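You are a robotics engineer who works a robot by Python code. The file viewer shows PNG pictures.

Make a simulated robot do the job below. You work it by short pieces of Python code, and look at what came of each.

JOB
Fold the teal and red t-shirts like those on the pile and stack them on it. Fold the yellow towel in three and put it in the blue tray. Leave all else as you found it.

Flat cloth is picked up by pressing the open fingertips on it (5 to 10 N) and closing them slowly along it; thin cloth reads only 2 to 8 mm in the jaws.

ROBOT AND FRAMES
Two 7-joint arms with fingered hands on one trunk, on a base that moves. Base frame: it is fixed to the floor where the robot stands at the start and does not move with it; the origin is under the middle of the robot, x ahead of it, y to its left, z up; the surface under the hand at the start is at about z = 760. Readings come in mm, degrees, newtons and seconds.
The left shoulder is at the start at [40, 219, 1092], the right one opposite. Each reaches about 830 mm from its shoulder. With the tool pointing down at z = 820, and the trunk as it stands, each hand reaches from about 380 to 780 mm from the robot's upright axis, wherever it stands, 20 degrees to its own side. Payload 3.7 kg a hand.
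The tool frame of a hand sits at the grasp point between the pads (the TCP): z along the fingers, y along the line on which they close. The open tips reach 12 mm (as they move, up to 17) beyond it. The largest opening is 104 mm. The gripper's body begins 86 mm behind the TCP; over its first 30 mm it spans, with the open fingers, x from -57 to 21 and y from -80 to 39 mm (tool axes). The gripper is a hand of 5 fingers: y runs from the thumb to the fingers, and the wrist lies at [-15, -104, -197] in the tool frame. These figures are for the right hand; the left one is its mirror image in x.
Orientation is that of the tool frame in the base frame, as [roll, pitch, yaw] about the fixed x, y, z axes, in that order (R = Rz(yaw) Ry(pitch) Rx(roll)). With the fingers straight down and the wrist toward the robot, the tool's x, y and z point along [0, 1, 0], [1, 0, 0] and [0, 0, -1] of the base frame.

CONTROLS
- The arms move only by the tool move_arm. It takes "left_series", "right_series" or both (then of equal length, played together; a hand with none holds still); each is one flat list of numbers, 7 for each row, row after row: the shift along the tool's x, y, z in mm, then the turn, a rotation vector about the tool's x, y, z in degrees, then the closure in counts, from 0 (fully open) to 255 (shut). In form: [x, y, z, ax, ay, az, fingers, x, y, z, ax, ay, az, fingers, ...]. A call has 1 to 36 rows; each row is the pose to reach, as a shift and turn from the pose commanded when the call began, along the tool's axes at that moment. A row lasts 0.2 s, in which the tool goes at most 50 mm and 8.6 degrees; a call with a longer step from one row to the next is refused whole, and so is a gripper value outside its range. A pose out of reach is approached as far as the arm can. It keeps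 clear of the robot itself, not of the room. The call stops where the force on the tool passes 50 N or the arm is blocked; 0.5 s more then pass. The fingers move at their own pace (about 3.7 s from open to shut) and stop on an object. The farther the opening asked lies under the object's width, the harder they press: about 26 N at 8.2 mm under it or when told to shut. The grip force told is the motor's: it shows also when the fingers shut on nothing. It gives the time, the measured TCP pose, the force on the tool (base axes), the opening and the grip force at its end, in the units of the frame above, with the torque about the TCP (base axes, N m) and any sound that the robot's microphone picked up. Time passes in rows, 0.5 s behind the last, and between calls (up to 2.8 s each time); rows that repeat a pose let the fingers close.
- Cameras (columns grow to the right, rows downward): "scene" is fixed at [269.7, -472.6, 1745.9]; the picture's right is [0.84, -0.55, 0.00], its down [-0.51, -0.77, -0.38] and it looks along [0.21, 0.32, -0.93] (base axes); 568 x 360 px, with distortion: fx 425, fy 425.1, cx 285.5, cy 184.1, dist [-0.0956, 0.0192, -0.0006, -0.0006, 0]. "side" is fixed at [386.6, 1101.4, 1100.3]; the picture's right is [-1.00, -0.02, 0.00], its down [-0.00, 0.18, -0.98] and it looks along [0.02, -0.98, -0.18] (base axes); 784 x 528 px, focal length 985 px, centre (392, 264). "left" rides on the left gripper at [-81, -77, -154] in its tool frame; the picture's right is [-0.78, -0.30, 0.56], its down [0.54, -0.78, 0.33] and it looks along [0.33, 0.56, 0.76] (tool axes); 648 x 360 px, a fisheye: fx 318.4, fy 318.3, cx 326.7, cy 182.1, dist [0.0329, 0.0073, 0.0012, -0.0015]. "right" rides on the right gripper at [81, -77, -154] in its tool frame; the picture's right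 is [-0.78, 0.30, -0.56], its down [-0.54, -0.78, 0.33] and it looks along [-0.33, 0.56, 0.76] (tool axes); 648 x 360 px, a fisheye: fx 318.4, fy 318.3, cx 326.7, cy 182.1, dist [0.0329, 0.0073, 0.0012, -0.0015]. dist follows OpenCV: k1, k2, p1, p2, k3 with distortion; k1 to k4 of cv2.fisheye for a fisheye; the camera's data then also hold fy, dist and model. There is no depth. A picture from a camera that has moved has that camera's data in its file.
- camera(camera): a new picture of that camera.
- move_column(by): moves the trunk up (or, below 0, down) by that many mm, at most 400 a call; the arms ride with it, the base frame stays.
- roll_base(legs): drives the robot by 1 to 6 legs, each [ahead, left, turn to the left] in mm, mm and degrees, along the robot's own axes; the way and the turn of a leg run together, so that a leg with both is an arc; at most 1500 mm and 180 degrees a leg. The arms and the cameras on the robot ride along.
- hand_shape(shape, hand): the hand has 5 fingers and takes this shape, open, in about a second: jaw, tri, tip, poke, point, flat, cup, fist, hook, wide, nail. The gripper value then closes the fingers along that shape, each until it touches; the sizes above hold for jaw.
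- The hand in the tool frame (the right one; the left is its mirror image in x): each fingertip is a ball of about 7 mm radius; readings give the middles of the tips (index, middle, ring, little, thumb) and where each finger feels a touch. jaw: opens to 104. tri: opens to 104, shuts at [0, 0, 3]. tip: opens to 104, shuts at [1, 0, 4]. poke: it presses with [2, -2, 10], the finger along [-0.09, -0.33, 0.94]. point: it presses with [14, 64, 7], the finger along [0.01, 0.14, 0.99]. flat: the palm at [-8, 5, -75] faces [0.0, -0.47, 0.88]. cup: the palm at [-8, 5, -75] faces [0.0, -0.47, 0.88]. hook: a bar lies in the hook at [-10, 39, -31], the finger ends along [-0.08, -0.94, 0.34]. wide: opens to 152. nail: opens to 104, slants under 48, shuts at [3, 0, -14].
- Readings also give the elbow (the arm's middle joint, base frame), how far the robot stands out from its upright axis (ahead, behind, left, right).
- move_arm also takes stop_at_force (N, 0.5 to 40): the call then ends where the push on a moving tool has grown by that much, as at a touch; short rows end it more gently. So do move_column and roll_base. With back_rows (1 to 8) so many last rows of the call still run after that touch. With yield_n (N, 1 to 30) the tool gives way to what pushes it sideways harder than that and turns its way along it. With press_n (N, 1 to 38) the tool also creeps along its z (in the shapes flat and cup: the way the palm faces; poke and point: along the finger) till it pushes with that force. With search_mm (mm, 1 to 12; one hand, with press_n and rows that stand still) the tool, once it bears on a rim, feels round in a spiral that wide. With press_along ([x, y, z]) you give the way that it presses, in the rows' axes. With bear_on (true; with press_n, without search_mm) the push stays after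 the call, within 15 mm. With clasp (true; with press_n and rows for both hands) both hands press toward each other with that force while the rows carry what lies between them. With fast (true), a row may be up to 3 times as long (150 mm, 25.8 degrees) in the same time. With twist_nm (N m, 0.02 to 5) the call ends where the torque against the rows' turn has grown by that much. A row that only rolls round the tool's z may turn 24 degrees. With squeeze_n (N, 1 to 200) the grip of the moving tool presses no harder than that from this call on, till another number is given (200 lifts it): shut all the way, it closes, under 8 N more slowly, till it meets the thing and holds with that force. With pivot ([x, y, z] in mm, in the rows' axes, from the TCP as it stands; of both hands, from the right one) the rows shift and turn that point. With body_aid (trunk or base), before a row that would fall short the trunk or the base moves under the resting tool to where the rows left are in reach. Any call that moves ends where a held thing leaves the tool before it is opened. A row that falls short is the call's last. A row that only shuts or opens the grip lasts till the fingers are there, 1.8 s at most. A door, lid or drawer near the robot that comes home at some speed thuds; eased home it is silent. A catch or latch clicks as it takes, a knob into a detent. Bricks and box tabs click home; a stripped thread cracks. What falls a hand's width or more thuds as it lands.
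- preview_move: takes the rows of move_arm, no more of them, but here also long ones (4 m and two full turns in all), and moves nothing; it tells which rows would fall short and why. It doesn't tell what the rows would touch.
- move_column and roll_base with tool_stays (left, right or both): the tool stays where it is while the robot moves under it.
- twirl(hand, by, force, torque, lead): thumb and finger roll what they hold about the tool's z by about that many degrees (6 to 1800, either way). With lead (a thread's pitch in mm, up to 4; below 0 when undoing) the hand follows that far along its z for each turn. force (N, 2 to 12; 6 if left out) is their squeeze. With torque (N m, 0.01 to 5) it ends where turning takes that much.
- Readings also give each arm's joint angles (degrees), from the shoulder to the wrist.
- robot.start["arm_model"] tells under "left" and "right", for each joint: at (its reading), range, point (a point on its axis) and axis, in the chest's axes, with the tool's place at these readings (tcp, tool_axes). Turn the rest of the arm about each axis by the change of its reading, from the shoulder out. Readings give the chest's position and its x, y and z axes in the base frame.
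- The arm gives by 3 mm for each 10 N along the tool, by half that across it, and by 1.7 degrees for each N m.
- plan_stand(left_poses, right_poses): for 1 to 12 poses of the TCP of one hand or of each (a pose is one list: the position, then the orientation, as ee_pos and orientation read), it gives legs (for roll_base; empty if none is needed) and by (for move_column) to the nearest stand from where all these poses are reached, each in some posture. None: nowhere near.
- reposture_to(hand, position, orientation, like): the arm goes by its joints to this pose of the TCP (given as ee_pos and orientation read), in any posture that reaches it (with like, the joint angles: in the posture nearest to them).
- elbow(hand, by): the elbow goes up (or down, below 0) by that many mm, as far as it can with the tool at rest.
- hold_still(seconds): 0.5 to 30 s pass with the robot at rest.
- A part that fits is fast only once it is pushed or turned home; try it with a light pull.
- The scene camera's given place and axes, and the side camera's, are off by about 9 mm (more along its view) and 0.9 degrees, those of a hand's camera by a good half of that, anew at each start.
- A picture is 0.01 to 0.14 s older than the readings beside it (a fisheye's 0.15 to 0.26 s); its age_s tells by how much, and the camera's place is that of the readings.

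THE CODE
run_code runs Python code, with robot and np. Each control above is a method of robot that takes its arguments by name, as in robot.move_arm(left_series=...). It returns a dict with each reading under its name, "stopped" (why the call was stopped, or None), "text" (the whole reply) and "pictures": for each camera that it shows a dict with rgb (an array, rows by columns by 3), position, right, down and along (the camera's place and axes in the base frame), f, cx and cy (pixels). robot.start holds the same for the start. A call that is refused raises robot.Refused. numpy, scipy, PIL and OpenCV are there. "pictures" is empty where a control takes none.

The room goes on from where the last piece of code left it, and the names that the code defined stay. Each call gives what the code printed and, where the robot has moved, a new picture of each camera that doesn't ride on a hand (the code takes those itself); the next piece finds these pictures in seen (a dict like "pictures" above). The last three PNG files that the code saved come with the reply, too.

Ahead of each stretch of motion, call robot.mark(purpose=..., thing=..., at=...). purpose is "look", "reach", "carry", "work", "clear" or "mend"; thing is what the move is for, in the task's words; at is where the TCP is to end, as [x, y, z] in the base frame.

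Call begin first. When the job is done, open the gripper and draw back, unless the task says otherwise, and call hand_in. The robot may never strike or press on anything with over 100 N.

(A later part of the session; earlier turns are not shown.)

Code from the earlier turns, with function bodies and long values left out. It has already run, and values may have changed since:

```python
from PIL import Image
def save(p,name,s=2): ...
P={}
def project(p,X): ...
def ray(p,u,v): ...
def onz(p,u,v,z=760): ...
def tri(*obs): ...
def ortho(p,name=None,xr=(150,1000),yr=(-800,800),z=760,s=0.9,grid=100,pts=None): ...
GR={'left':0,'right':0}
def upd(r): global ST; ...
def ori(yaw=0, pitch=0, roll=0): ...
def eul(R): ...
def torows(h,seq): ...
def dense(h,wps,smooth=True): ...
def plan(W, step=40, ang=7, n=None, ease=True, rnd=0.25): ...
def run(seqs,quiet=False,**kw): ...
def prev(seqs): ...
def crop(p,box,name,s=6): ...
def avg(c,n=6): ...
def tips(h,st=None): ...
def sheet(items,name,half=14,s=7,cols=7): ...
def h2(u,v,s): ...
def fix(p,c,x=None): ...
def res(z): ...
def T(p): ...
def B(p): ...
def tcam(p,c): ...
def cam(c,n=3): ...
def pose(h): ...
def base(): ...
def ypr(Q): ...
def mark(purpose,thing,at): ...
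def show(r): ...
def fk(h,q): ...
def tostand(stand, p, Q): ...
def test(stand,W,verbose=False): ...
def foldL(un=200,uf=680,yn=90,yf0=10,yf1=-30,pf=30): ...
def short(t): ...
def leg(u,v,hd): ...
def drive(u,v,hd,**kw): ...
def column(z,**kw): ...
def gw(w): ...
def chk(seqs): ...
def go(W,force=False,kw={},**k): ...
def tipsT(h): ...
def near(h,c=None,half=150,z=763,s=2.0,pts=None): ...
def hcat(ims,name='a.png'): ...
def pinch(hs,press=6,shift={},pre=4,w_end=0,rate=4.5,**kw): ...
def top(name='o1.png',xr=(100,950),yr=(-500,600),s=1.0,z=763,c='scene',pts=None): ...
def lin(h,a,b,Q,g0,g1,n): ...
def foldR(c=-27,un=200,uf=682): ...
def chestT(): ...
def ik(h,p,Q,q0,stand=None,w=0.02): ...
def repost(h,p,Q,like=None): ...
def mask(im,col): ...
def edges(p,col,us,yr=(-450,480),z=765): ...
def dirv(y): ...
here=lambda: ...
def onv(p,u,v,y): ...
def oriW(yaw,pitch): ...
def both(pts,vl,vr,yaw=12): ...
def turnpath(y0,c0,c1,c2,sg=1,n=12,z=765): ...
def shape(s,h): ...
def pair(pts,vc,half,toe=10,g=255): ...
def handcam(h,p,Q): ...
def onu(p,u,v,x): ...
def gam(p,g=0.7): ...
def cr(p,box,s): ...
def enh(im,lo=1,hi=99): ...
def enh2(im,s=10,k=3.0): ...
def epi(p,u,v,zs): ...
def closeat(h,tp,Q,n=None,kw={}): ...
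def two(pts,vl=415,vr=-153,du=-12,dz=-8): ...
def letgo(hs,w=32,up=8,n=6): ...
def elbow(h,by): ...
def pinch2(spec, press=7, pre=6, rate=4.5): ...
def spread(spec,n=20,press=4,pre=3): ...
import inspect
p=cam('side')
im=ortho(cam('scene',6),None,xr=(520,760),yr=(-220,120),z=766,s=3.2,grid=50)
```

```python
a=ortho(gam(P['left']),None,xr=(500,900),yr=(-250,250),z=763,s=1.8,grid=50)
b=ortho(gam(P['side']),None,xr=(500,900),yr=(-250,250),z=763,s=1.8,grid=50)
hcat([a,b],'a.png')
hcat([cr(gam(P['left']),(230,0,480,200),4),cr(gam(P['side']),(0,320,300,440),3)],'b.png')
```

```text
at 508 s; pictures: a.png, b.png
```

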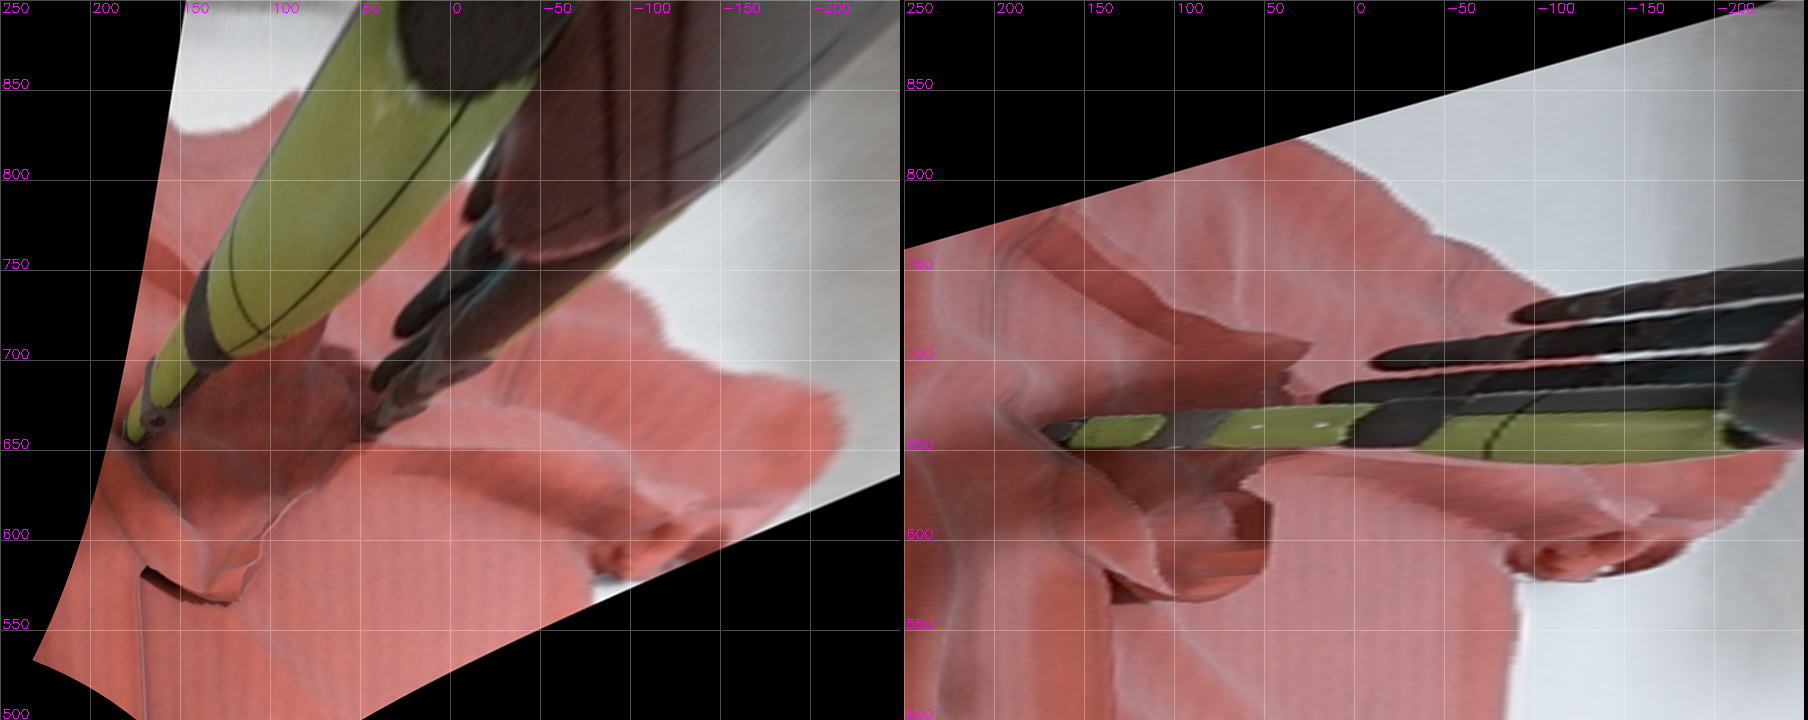

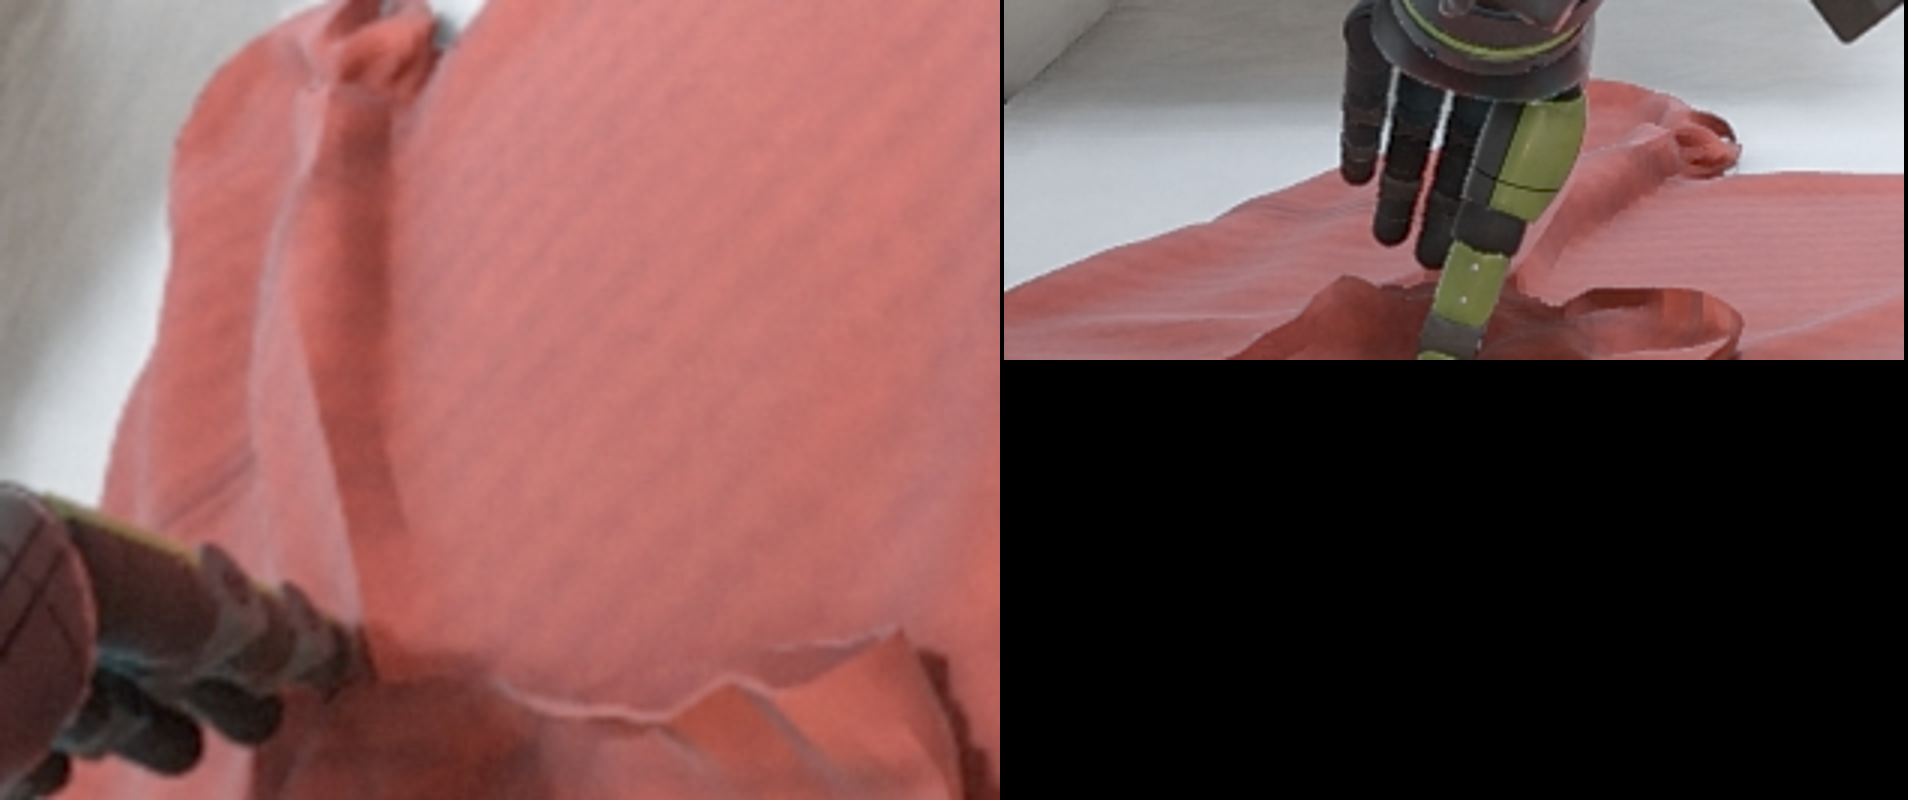

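```python
S=(-35,95,17,1040)
print(short(test(S,{'left':[((192,-50,850),ori(-90,2.5)),((192,-50,779),ori(-90,2.5)),((192,10,830),ori(-90,22)),((192,66,786),ori(-90,43))],
 'right':[((520,-130,860),ori(-10,20)),((650,-135,779),ori(-10,2.5)),((700,-170,800),ori(-10,12)),((700,-20,895),ori(5,27,-15))]})))
print(short(test(S,{'right':[((690,145,796),ori(22,28,-34))]})))
pl,Ql=tostand(S,(192,-45,865),ori(-90,2.5)); pr,Qr=tostand(S,(545,-135,865),ori(-10,20))
print(pl,ypr(Ql),pr,ypr(Qr))
L0,QL0=pose('left'); R0_,QR0=pose('right')
W={'left':[(L0+[0,0,45],QL0,0),((560,140,880),ori(-90,5,12),60),((330,120,885),ori(-105,3,3),130),(pl,Ql,gw(34))],
   'right':[(R0_+[5,-25,8],ori(84,6),GR['right']),((225,10,875),ori(45,8),200),((260,-170,875),ori(-5,14),170),(pr,Qr,gw(46))]}
sq=plan(W,step=45,ang=8); print(chk(sq),len(sq['left']))
```

```text
R:1:joint 4 at i
ok
[ 28.3   1.3 864.9] [-126.9    2.5    0. ] [ 256.6 -282.6  864.9] [-46.9  20.    0. ]
True 21
at 508 s; pictures: scene, side
```

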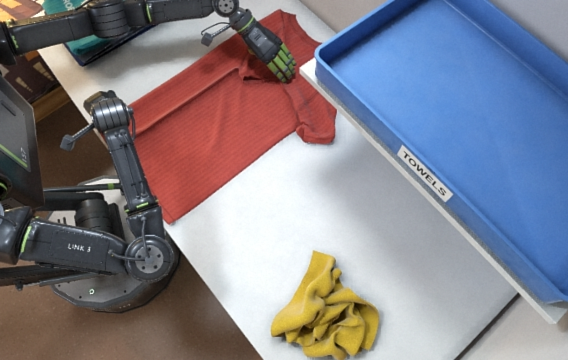

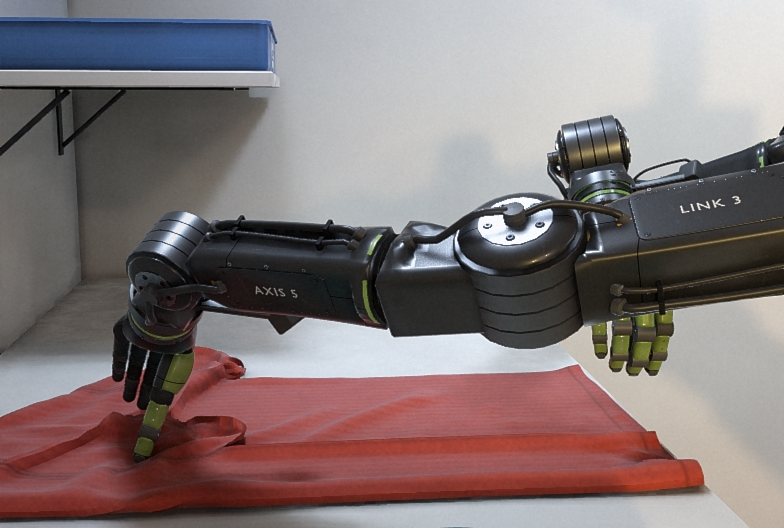

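```python
mark('reach','red t-shirt right sleeve and hem',(545,-135,865))
r=run(sq)
if not r.get('stopped'):
    r=drive(-35,95,17)
top('o1.png',xr=(100,900),yr=(-350,450),s=1.2)
cam('left');cam('right')
hcat([cr(gam(P['left']),(0,0,648,360),1.4),cr(gam(P['right']),(0,0,648,360),1.4)],'h.png')
```

```text
t 512.9 stopped None base [-69.2 249.6 -19.9] trunk 1038.7
 left p[ 27.5   3.1 863.3] ypr[-126.8    2.7    0.4] F[ 0.   0.3 -0.4] w34.3 gf0.0 elb[ 318.  284. 1001.]
 right p[ 256.5 -283.1  865.4] ypr[-47.   19.9   0.1] F[-0.9  0.   0.2] w44.7 gf0.1 elb[-136. -285.  992.]
t 515.1 stopped None base [-35.9  94.4  16.9] trunk 1038.7
 left p[188.1 -43.1 863.7] ypr[-90.    2.8   0.4] F[ 0.2 -0.1 -0.5] w34.3 gf0.0 elb[ 253.  356. 1001.]
 right p[ 542.5 -134.7  866. ] ypr[-10.3  20.    0.1] F[-0.8 -0.2  0.3] w44.7 gf0.1 elb[ 230. -373.  991.]
at 515 s; pictures: scene, side, o1.png, h.png
```

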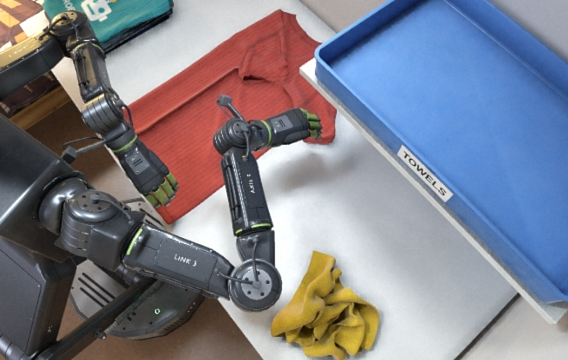

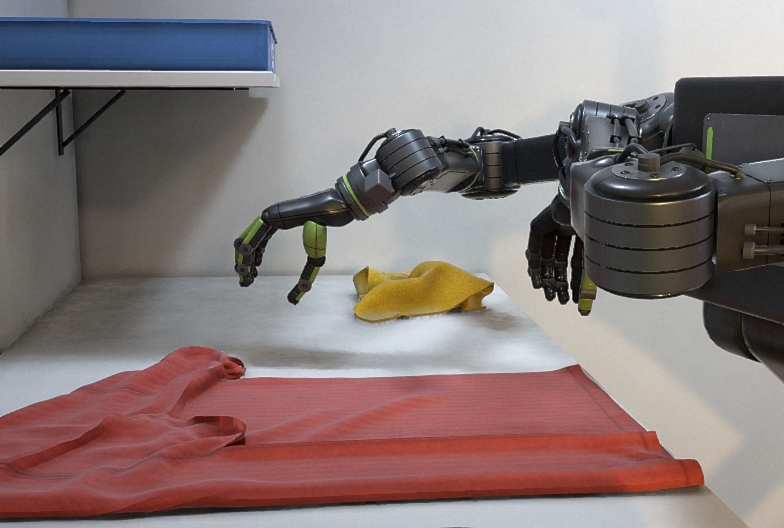

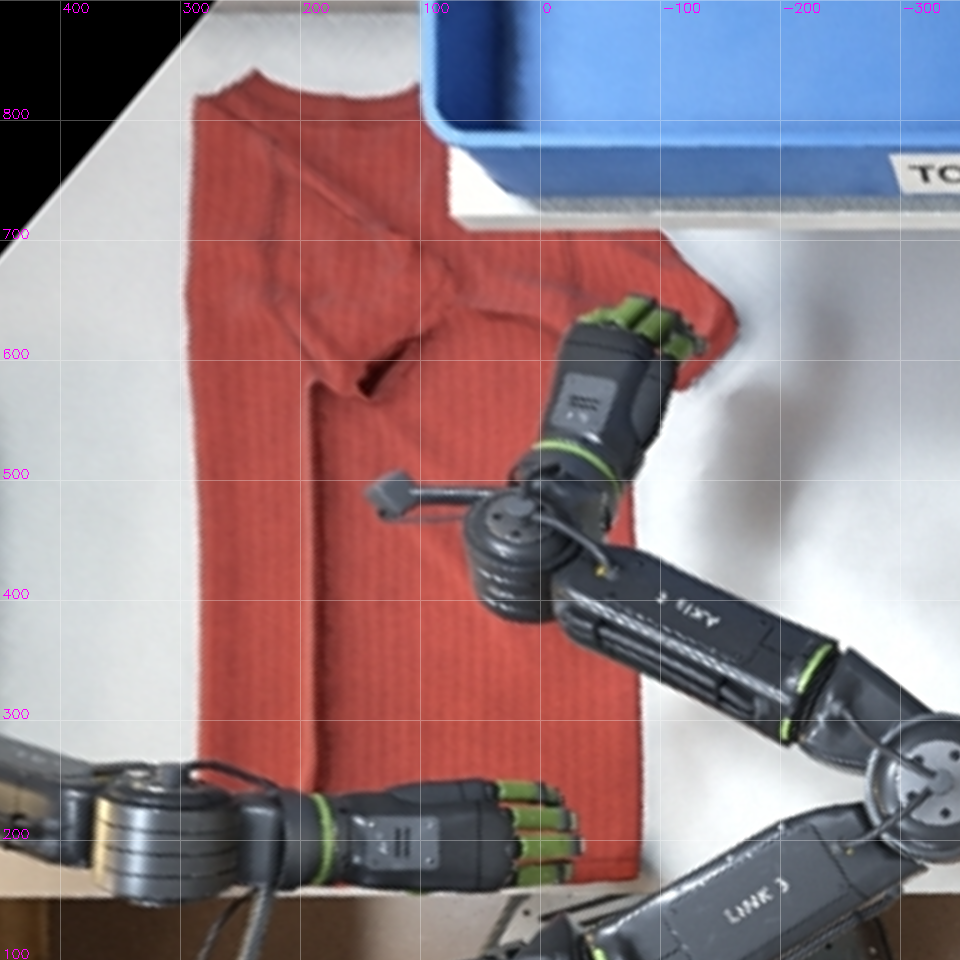

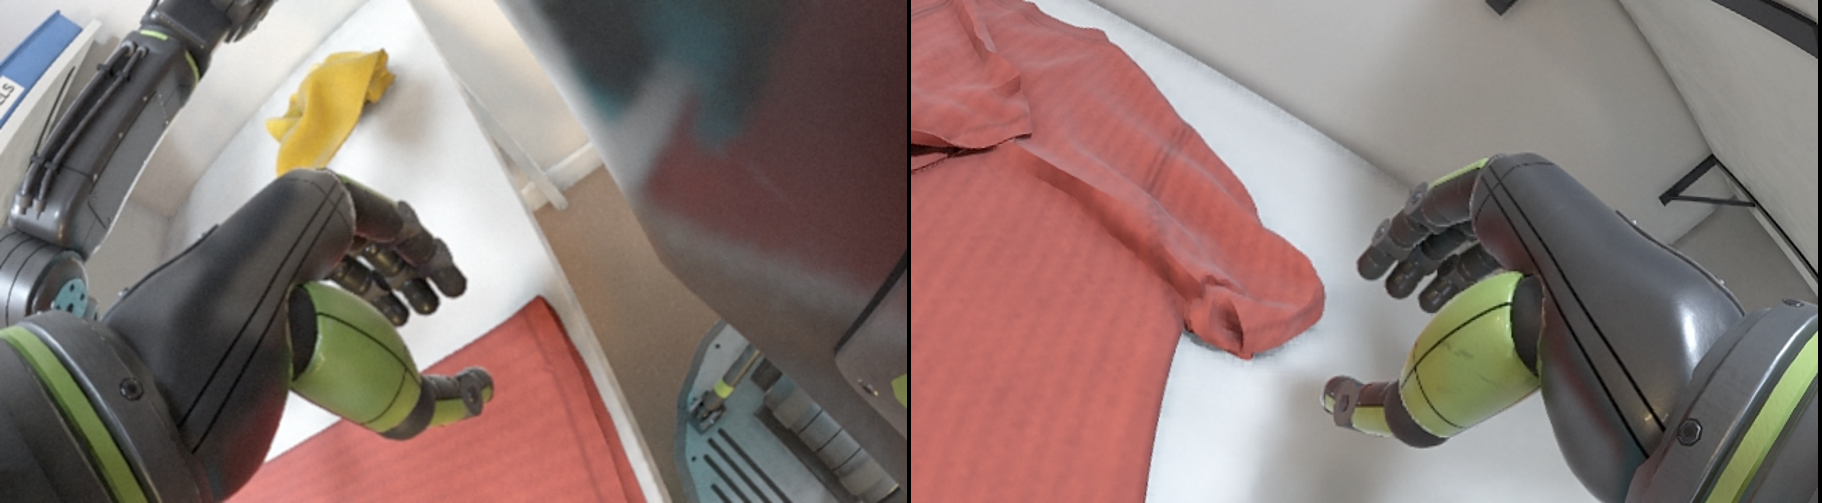

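```python
cam('right',6);cam('left',6)
a=cr(gam(P['right']),(120,90,330,280),5)
b=ortho(gam(P['right']),None,xr=(530,870),yr=(-230,100),z=765,s=2.5,grid=50)
hcat([a,b],'a.png')
hcat([near('left',(200,-50),90,s=4),cr(gam(cam('side',5)),(100,325,270,410),6)],'b.png')
```

```text
at 515 s; pictures: a.png, b.png
```

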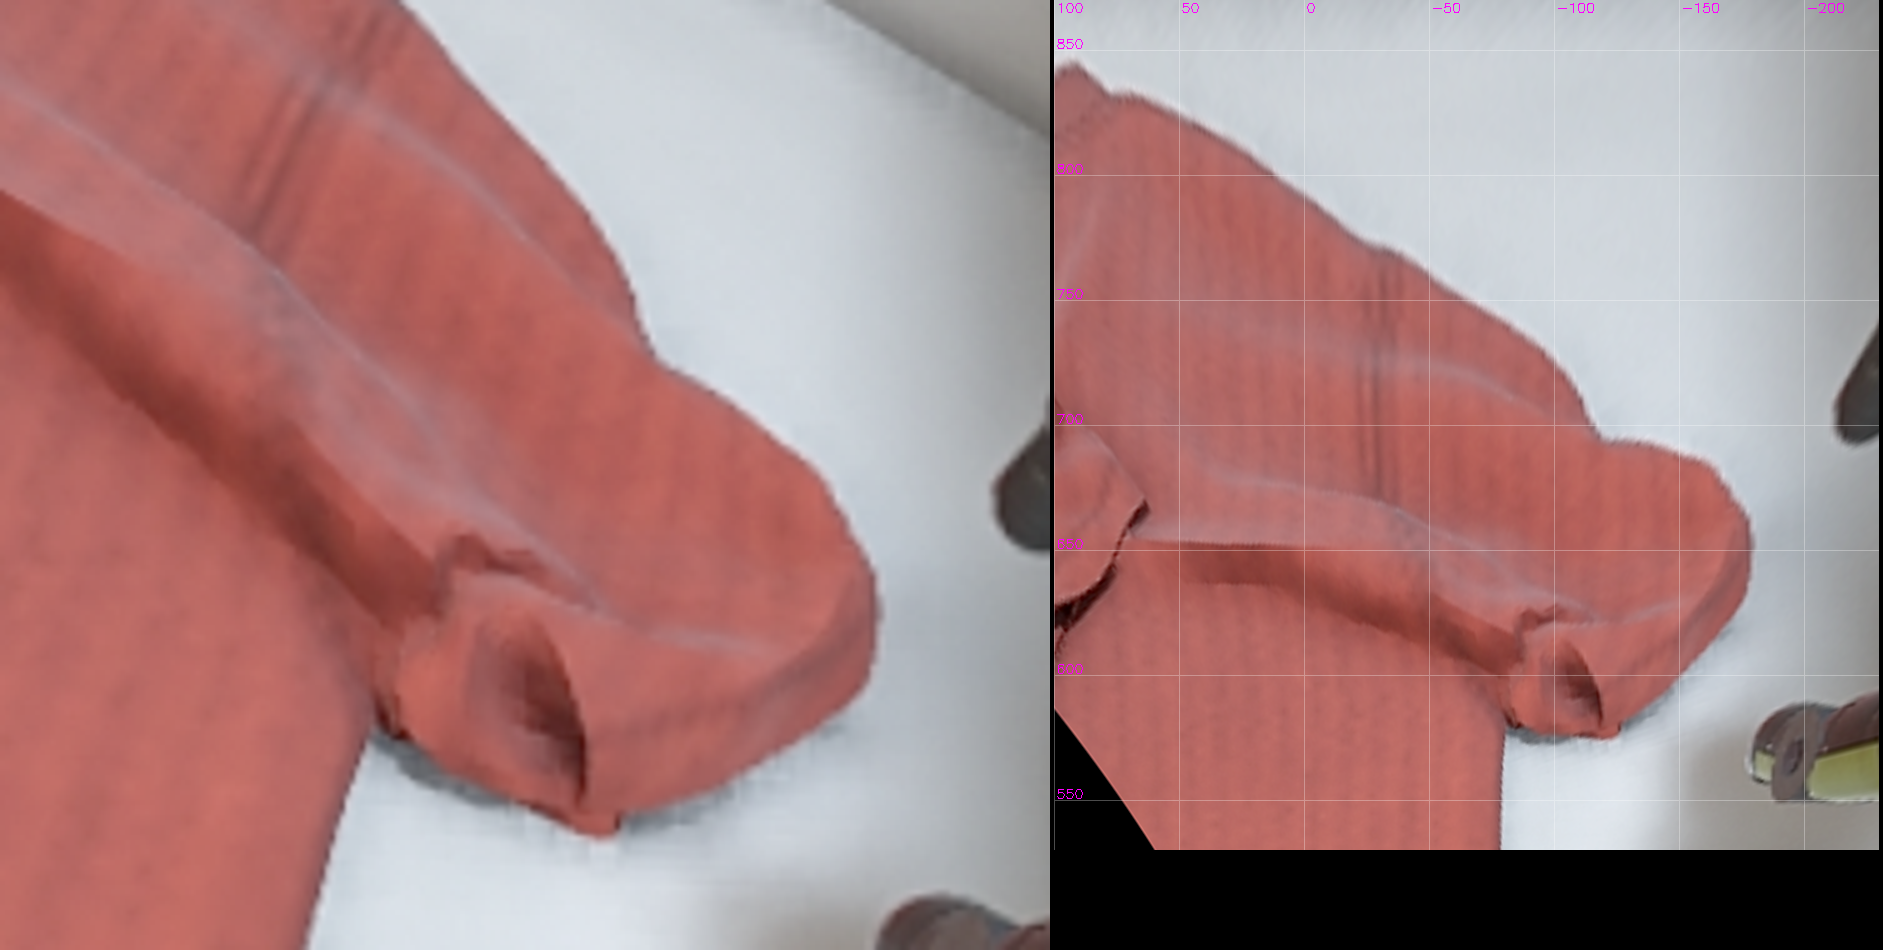

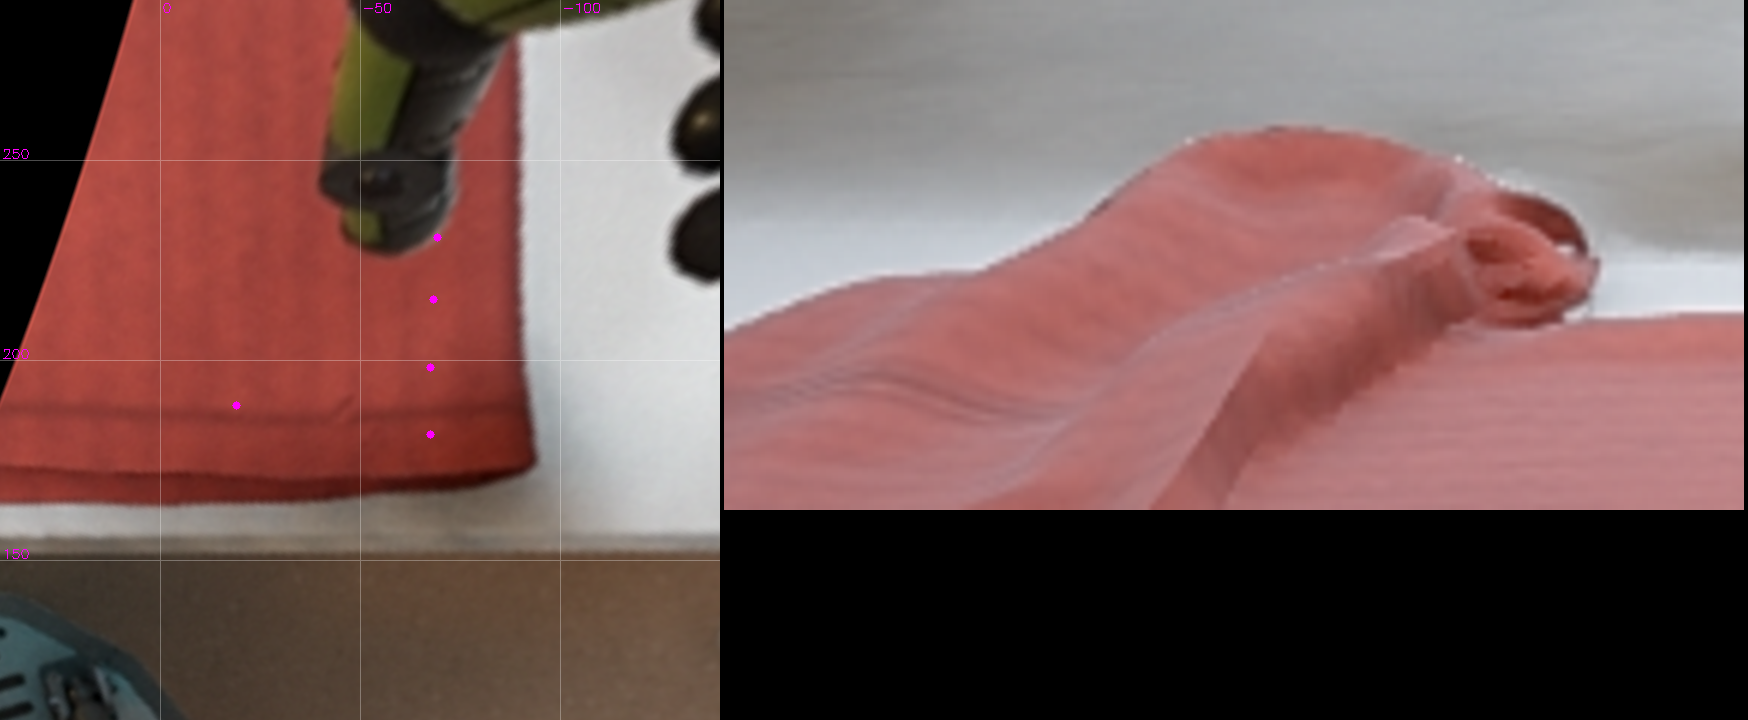

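```python
mark('reach','red t-shirt right sleeve and hem',(650,-124,781))
QL=ori(-90,2.5); QR=ori(-10,2.5)
W={'left':[((191,-52,825),QL,gw(34)),((192,-55,795),QL,gw(34)),((192,-55,780),QL,gw(34))],
   'right':[((630,-126,835),ori(-10,8),gw(48)),((650,-124,803),QR,gw(48)),((650,-124,782),QR,gw(48))]}
r=go(W,step=25,rnd=0.15)
cam('right');cam('left')
hcat([cr(gam(P['left']),(150,60,500,360),2.5),cr(gam(P['right']),(150,60,500,360),2.5)],'h.png')
```

```text
t 517.2 stopped None base [-35.8  94.3  16.9] trunk 1038.9
 left p[193.3 -56.1 779.8] ypr[-90.    2.4  -0.1] F[-0.6  0.2 -0.2] w34.3 gf0.0 elb[244. 349. 954.]
 right p[ 650.6 -124.9  780.8] ypr[-9.7  2.3  0. ] F[-0.3  0.   0.2] w46.3 gf0.0 elb[ 303. -295.  944.]
at 517 s; pictures: scene, side, h.png
```

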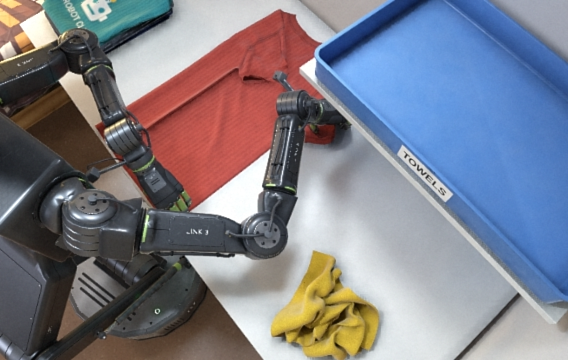

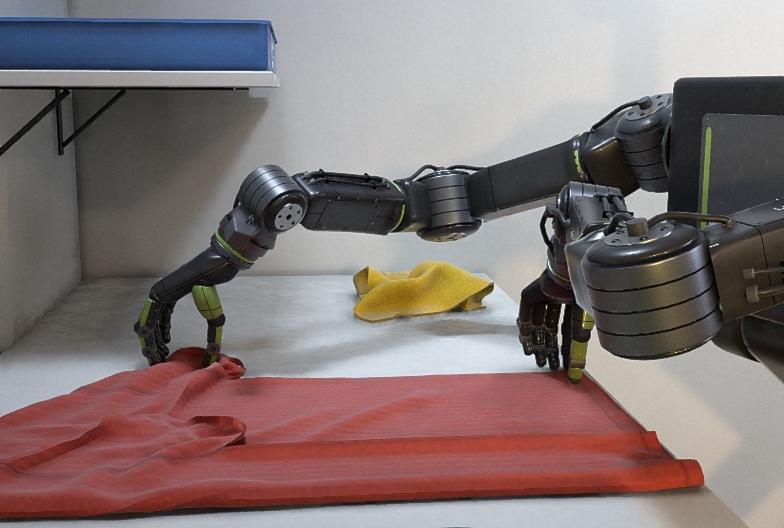

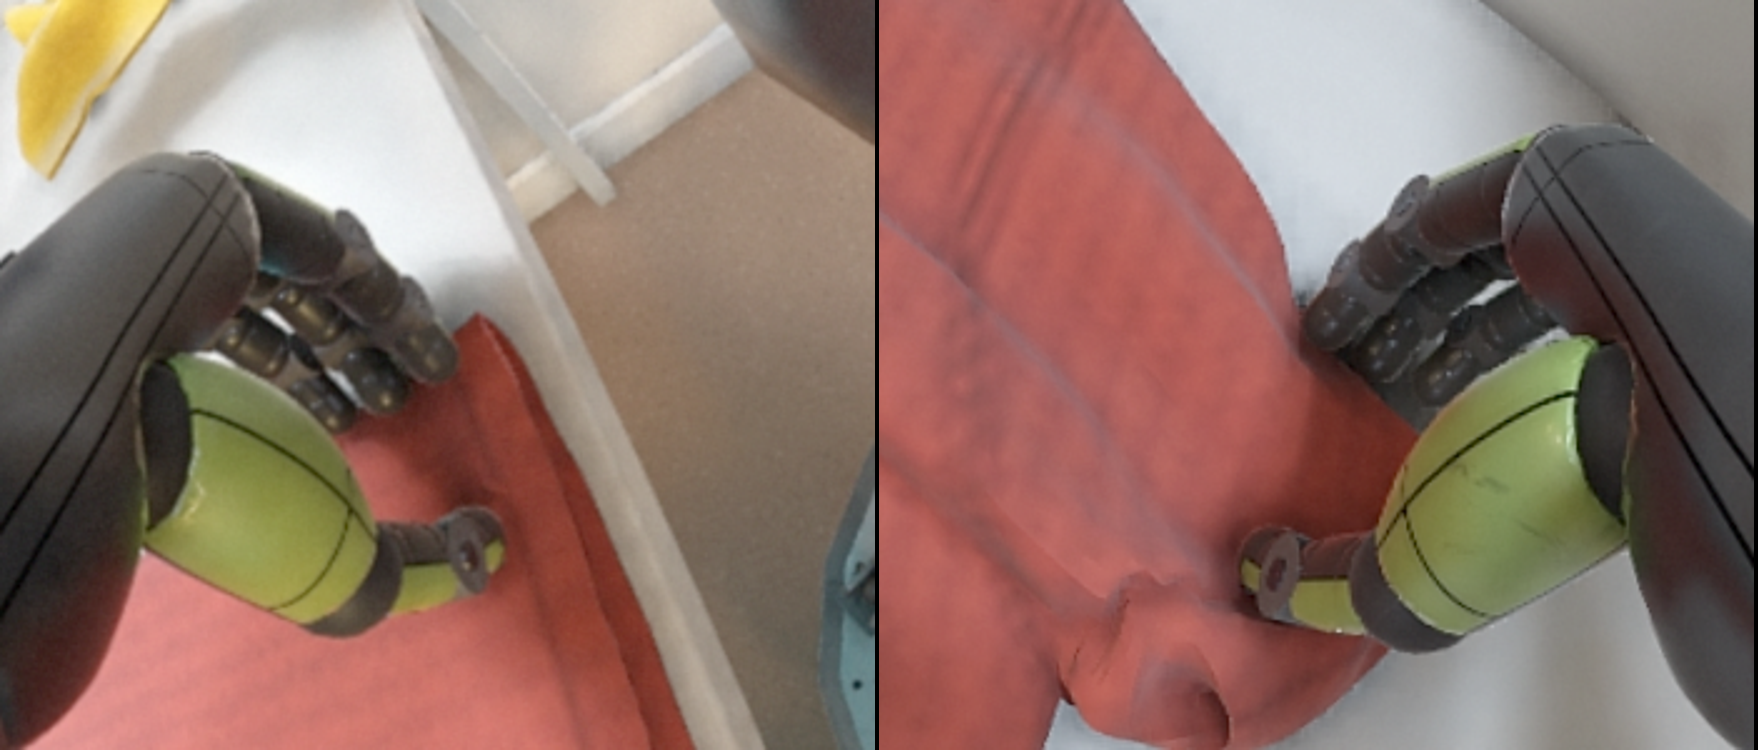

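```python
mark('work','red t-shirt right sleeve and hem',(650,-124,776))
r=pinch2({'left':(0,13,0),'right':(0,0,0)},press=7)
cam('right');cam('left')
hcat([cr(gam(P['left']),(150,60,500,360),2.5),cr(gam(P['right']),(150,60,500,360),2.5)],'h.png')
```

```text
t 521.7 stopped None base [-35.8  94.3  16.9] trunk 1038.8
 left p[191.3 -43.8 774.6] ypr[-90.1   2.9  -0.2] F[-2.  -0.7  7.9] w4.4 gf26.3 elb[241. 362. 949.]
 right p[ 651.3 -123.4  774.3] ypr[-9.7  2.9  0.3] F[-0.7  1.3  7.5] w7.3 gf26.5 elb[ 302. -294.  941.]
at 522 s; pictures: scene, side, h.png
```

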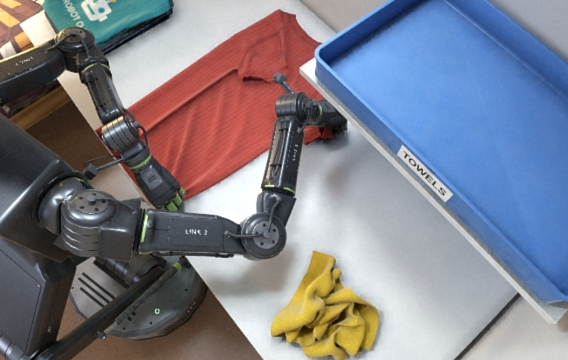

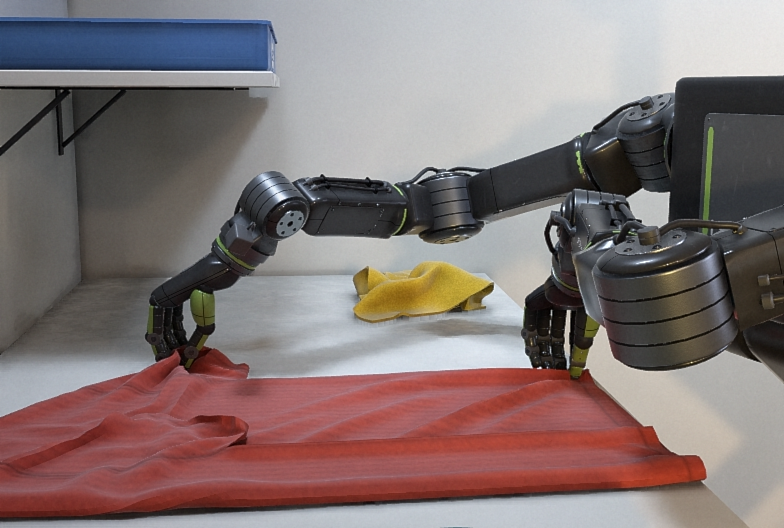

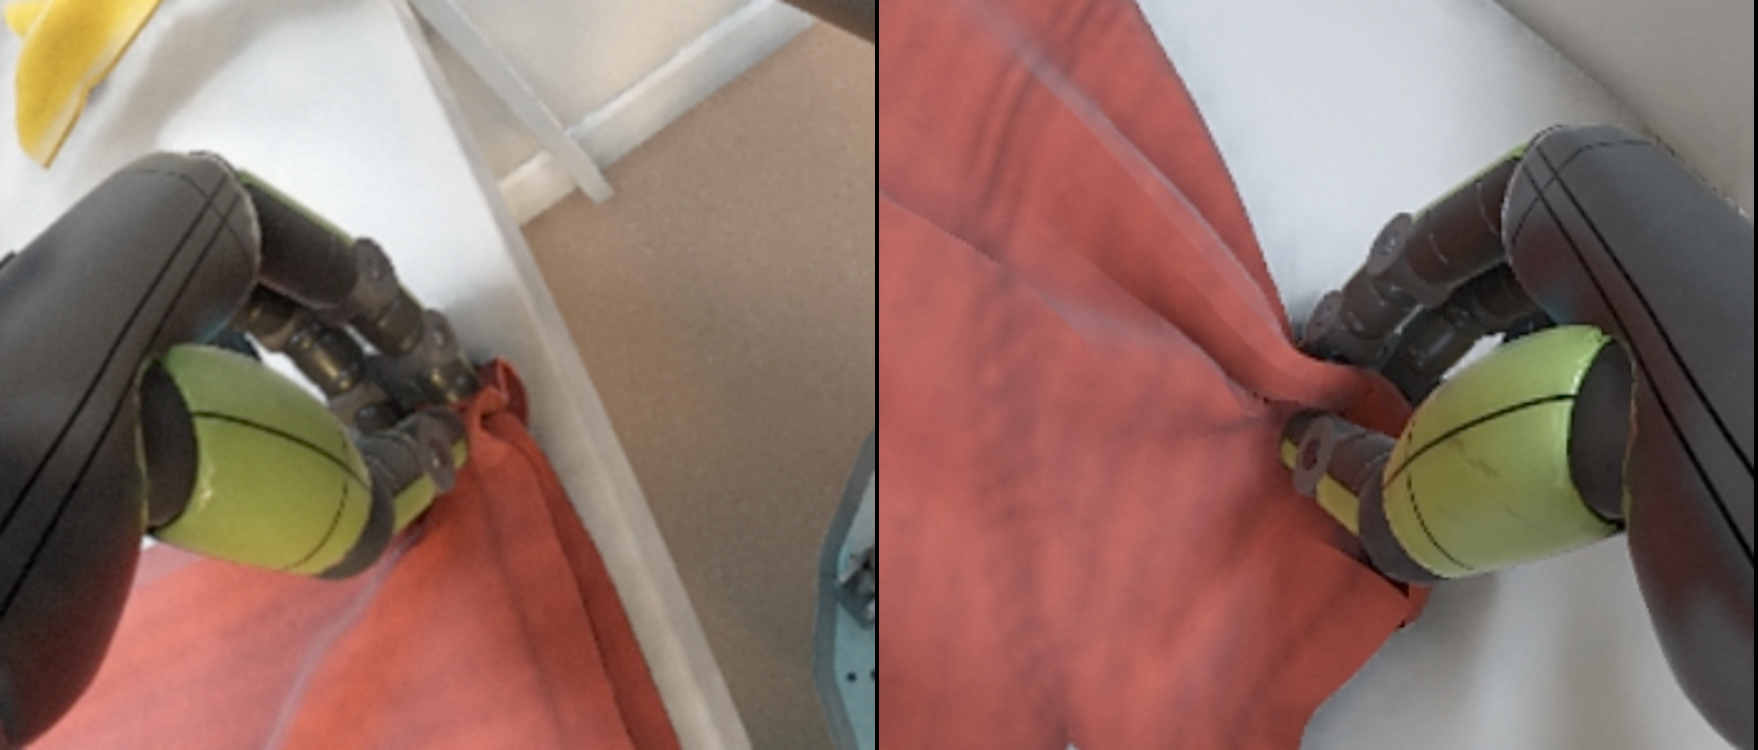

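```python
edges(cam('scene'),'red',[240,280,340,400,500,560,700,760,800],yr=(-300,400))
p=cam('side')
print([ (c,onz(p,c,np.where(mask(p['rgb'],'red')[:,c])[0].max(),761).round()) for c in (20,150,300,450,600,690)])
W={'left':[((191,-38,797),ori(-90,7),255),((190,-17,820),ori(-90,15),255),((190,14,830),ori(-90,24),255),((190,45,818),ori(-90,35),255),((190,62,797),ori(-90,41),255)],
   'right':[((660,-122,812),ori(-8,12,-2),255),((666,-78,870),ori(-3,22,-8),255),((668,5,898),ori(6,27,-17),255),((666,78,868),ori(15,28,-27),255),((664,108,825),ori(21,28,-33),255)]}
sq=plan(W,step=22,ang=5); print(chk(sq),len(sq['left']))
```

```text
240 (np.int64(179), np.int64(-54), np.int64(233)); 280 (np.int64(275), np.int64(-61), np.int64(336)); 340 (np.int64(277), np.int64(-69), np.int64(346)); 400 (np.int64(279), np.int64(-73), np.int64(352)); 500 (np.int64(283), np.int64(-71), np.int64(354)); 560 (np.int64(286), np.int64(-19), np.int64(305)); 700 (np.int64(288), np.int64(-49), np.int64(337)); 760 (np.int64(285), np.int64(77), np.int64(208)); 800 (np.int64(286), np.int64(98), np.int64(188)); 
[(20, array([737., 281., 761.])), (150, array([634., 280., 761.])), (300, array([511., 275., 761.])), (450, array([384., 272., 761.])), (600, array([251., 266., 761.])), (690, array([167., 258., 761.]))]
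True 17
at 522 s; pictures: scene, side
```

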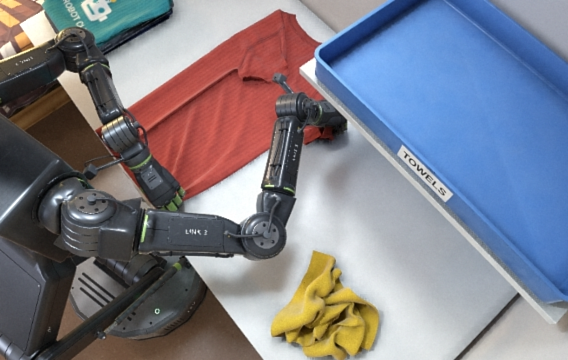

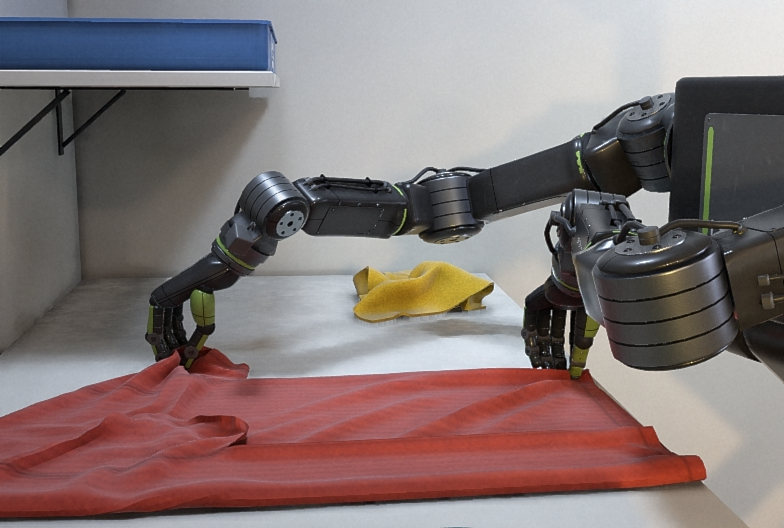

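```python
mark('work','red t-shirt right side fold',(664,105,822))
W={'left':[((191,-40,795),ori(-90,7),255),((190,-23,814),ori(-90,15),255),((190,4,823),ori(-90,24),255),((190,32,813),ori(-90,35),255),((190,46,797),ori(-90,41),255)],
   'right':[((660,-122,812),ori(-8,12,-2),255),((666,-80,867),ori(-3,22,-8),255),((668,0,893),ori(6,27,-17),255),((666,72,865),ori(15,28,-27),255),((664,102,824),ori(21,28,-33),255)]}
r=go(W,step=22,ang=5)
top('o1.png',xr=(100,900),yr=(-200,400),s=1.2)
cam('right');cam('left')
hcat([cr(gam(P['left']),(0,0,648,360),1.4),cr(gam(P['right']),(0,0,648,360),1.4)],'h.png')
edges(P['scene'],'red',[240,280,340,400,500,560,700,760,800],yr=(-300,400))
```

```text
t 526.3 stopped None base [-35.8  94.3  16.9] trunk 1039.0
 left p[190.9  47.6 794.1] ypr[-90.1  40.6   0.3] F[ 0.6  0.6 -0.6] w0.3 gf26.2 elb[112. 533. 884.]
 right p[664.6 101.8 818.3] ypr[ 20.5  27.5 -32.9] F[-1.5 -0.9  1. ] w3.4 gf26.1 elb[ 360. -143.  921.]
240 (np.int64(274), np.int64(37), np.int64(237)); 280 (np.int64(275), np.int64(23), np.int64(252)); 340 (np.int64(277), np.int64(18), np.int64(259)); 400 (np.int64(279), np.int64(34), np.int64(245)); 500 (np.int64(61), np.int64(26), np.int64(35)); 560 (np.int64(184), np.int64(26), np.int64(158)); 700 (np.int64(289), np.int64(22), np.int64(267)); 760 (np.int64(286), np.int64(77), np.int64(209)); 800 (np.int64(286), np.int64(98), np.int64(188));
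at 526 s; pictures: scene, side, o1.png, h.png
```

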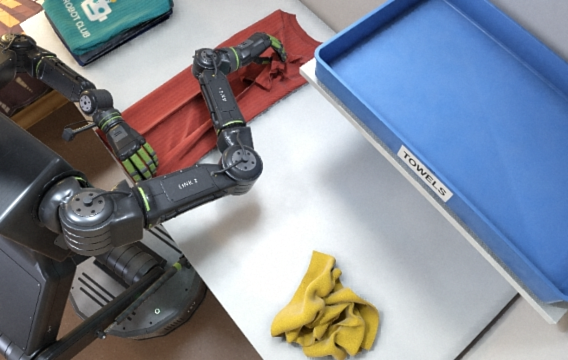

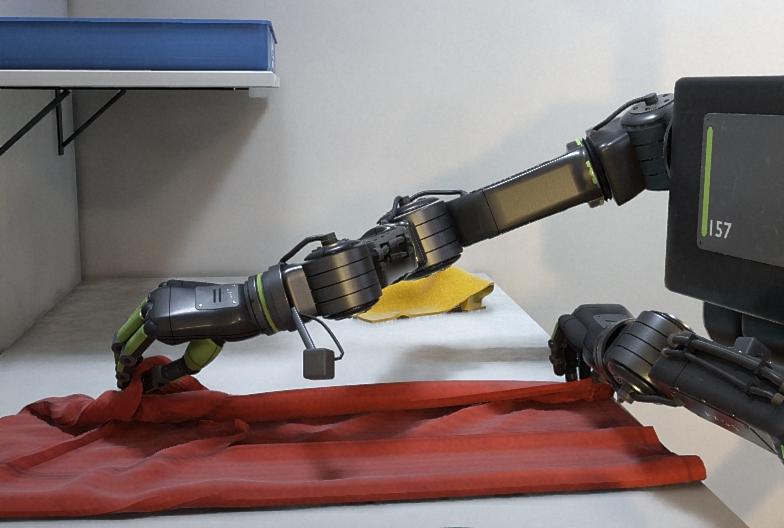

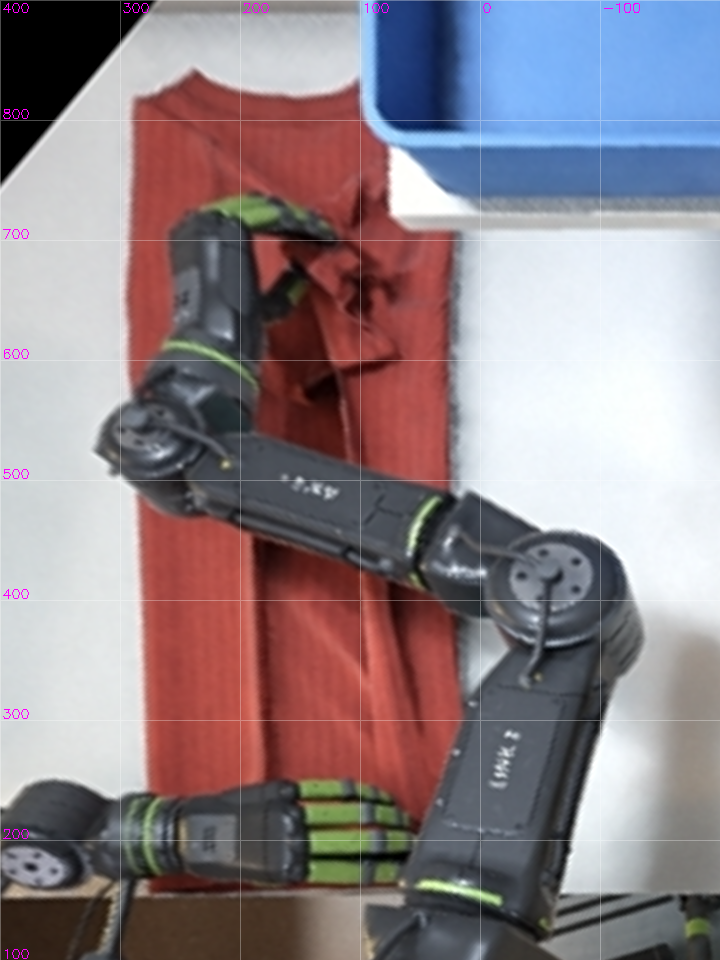

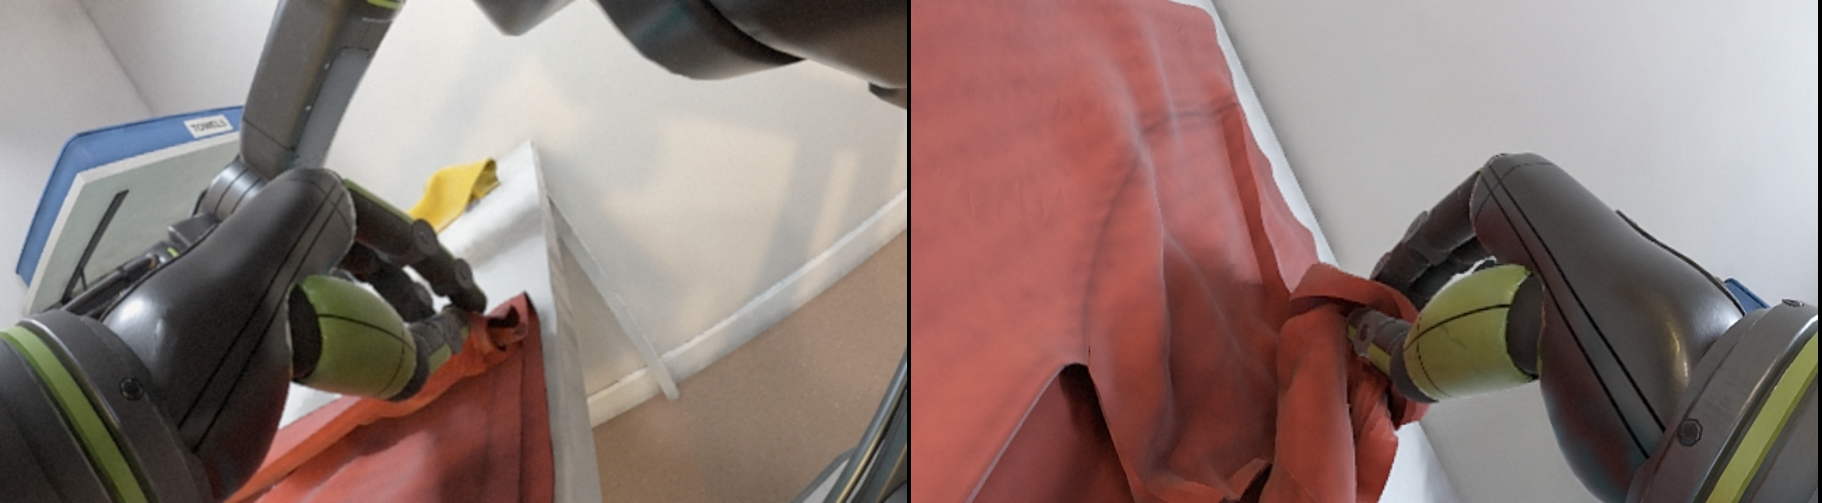

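```python
QL=ori(-90,43); QR=ori(22,28,-34)
sq={'left':lin('left',pose('left')[0],(190,52,786),QL,255,255,3)+lin('left',(190,52,786),(190,64,794),QL,232,gw(32),6),
    'right':lin('right',pose('right')[0],(664,114,799),QR,255,255,3)+lin('right',(664,114,799),(664,126,806),QR,228,gw(36),6)}
print(chk(sq)); r=run(sq)
cam('right');cam('left')
hcat([cr(gam(P['left']),(150,60,500,360),2.5),cr(gam(P['right']),(100,0,500,360),2.2)],'h.png')
top('o1.png',xr=(100,900),yr=(-200,400),s=1.2)
```

```text
True
t 529.0 stopped None base [-35.8  94.3  16.9] trunk 1039.0
 left p[189.2  63.5 793.4] ypr[-89.7  43.1  -0.1] F[-0.2  0.7 -0.8] w32.5 gf0.0 elb[ 81. 541. 867.]
 right p[664.5 125.8 805.3] ypr[ 22.4  28.  -34.2] F[-1.  -1.   0.9] w36.1 gf0.0 elb[ 359. -123.  914.]
at 529 s; pictures: scene, side, h.png, o1.png
```

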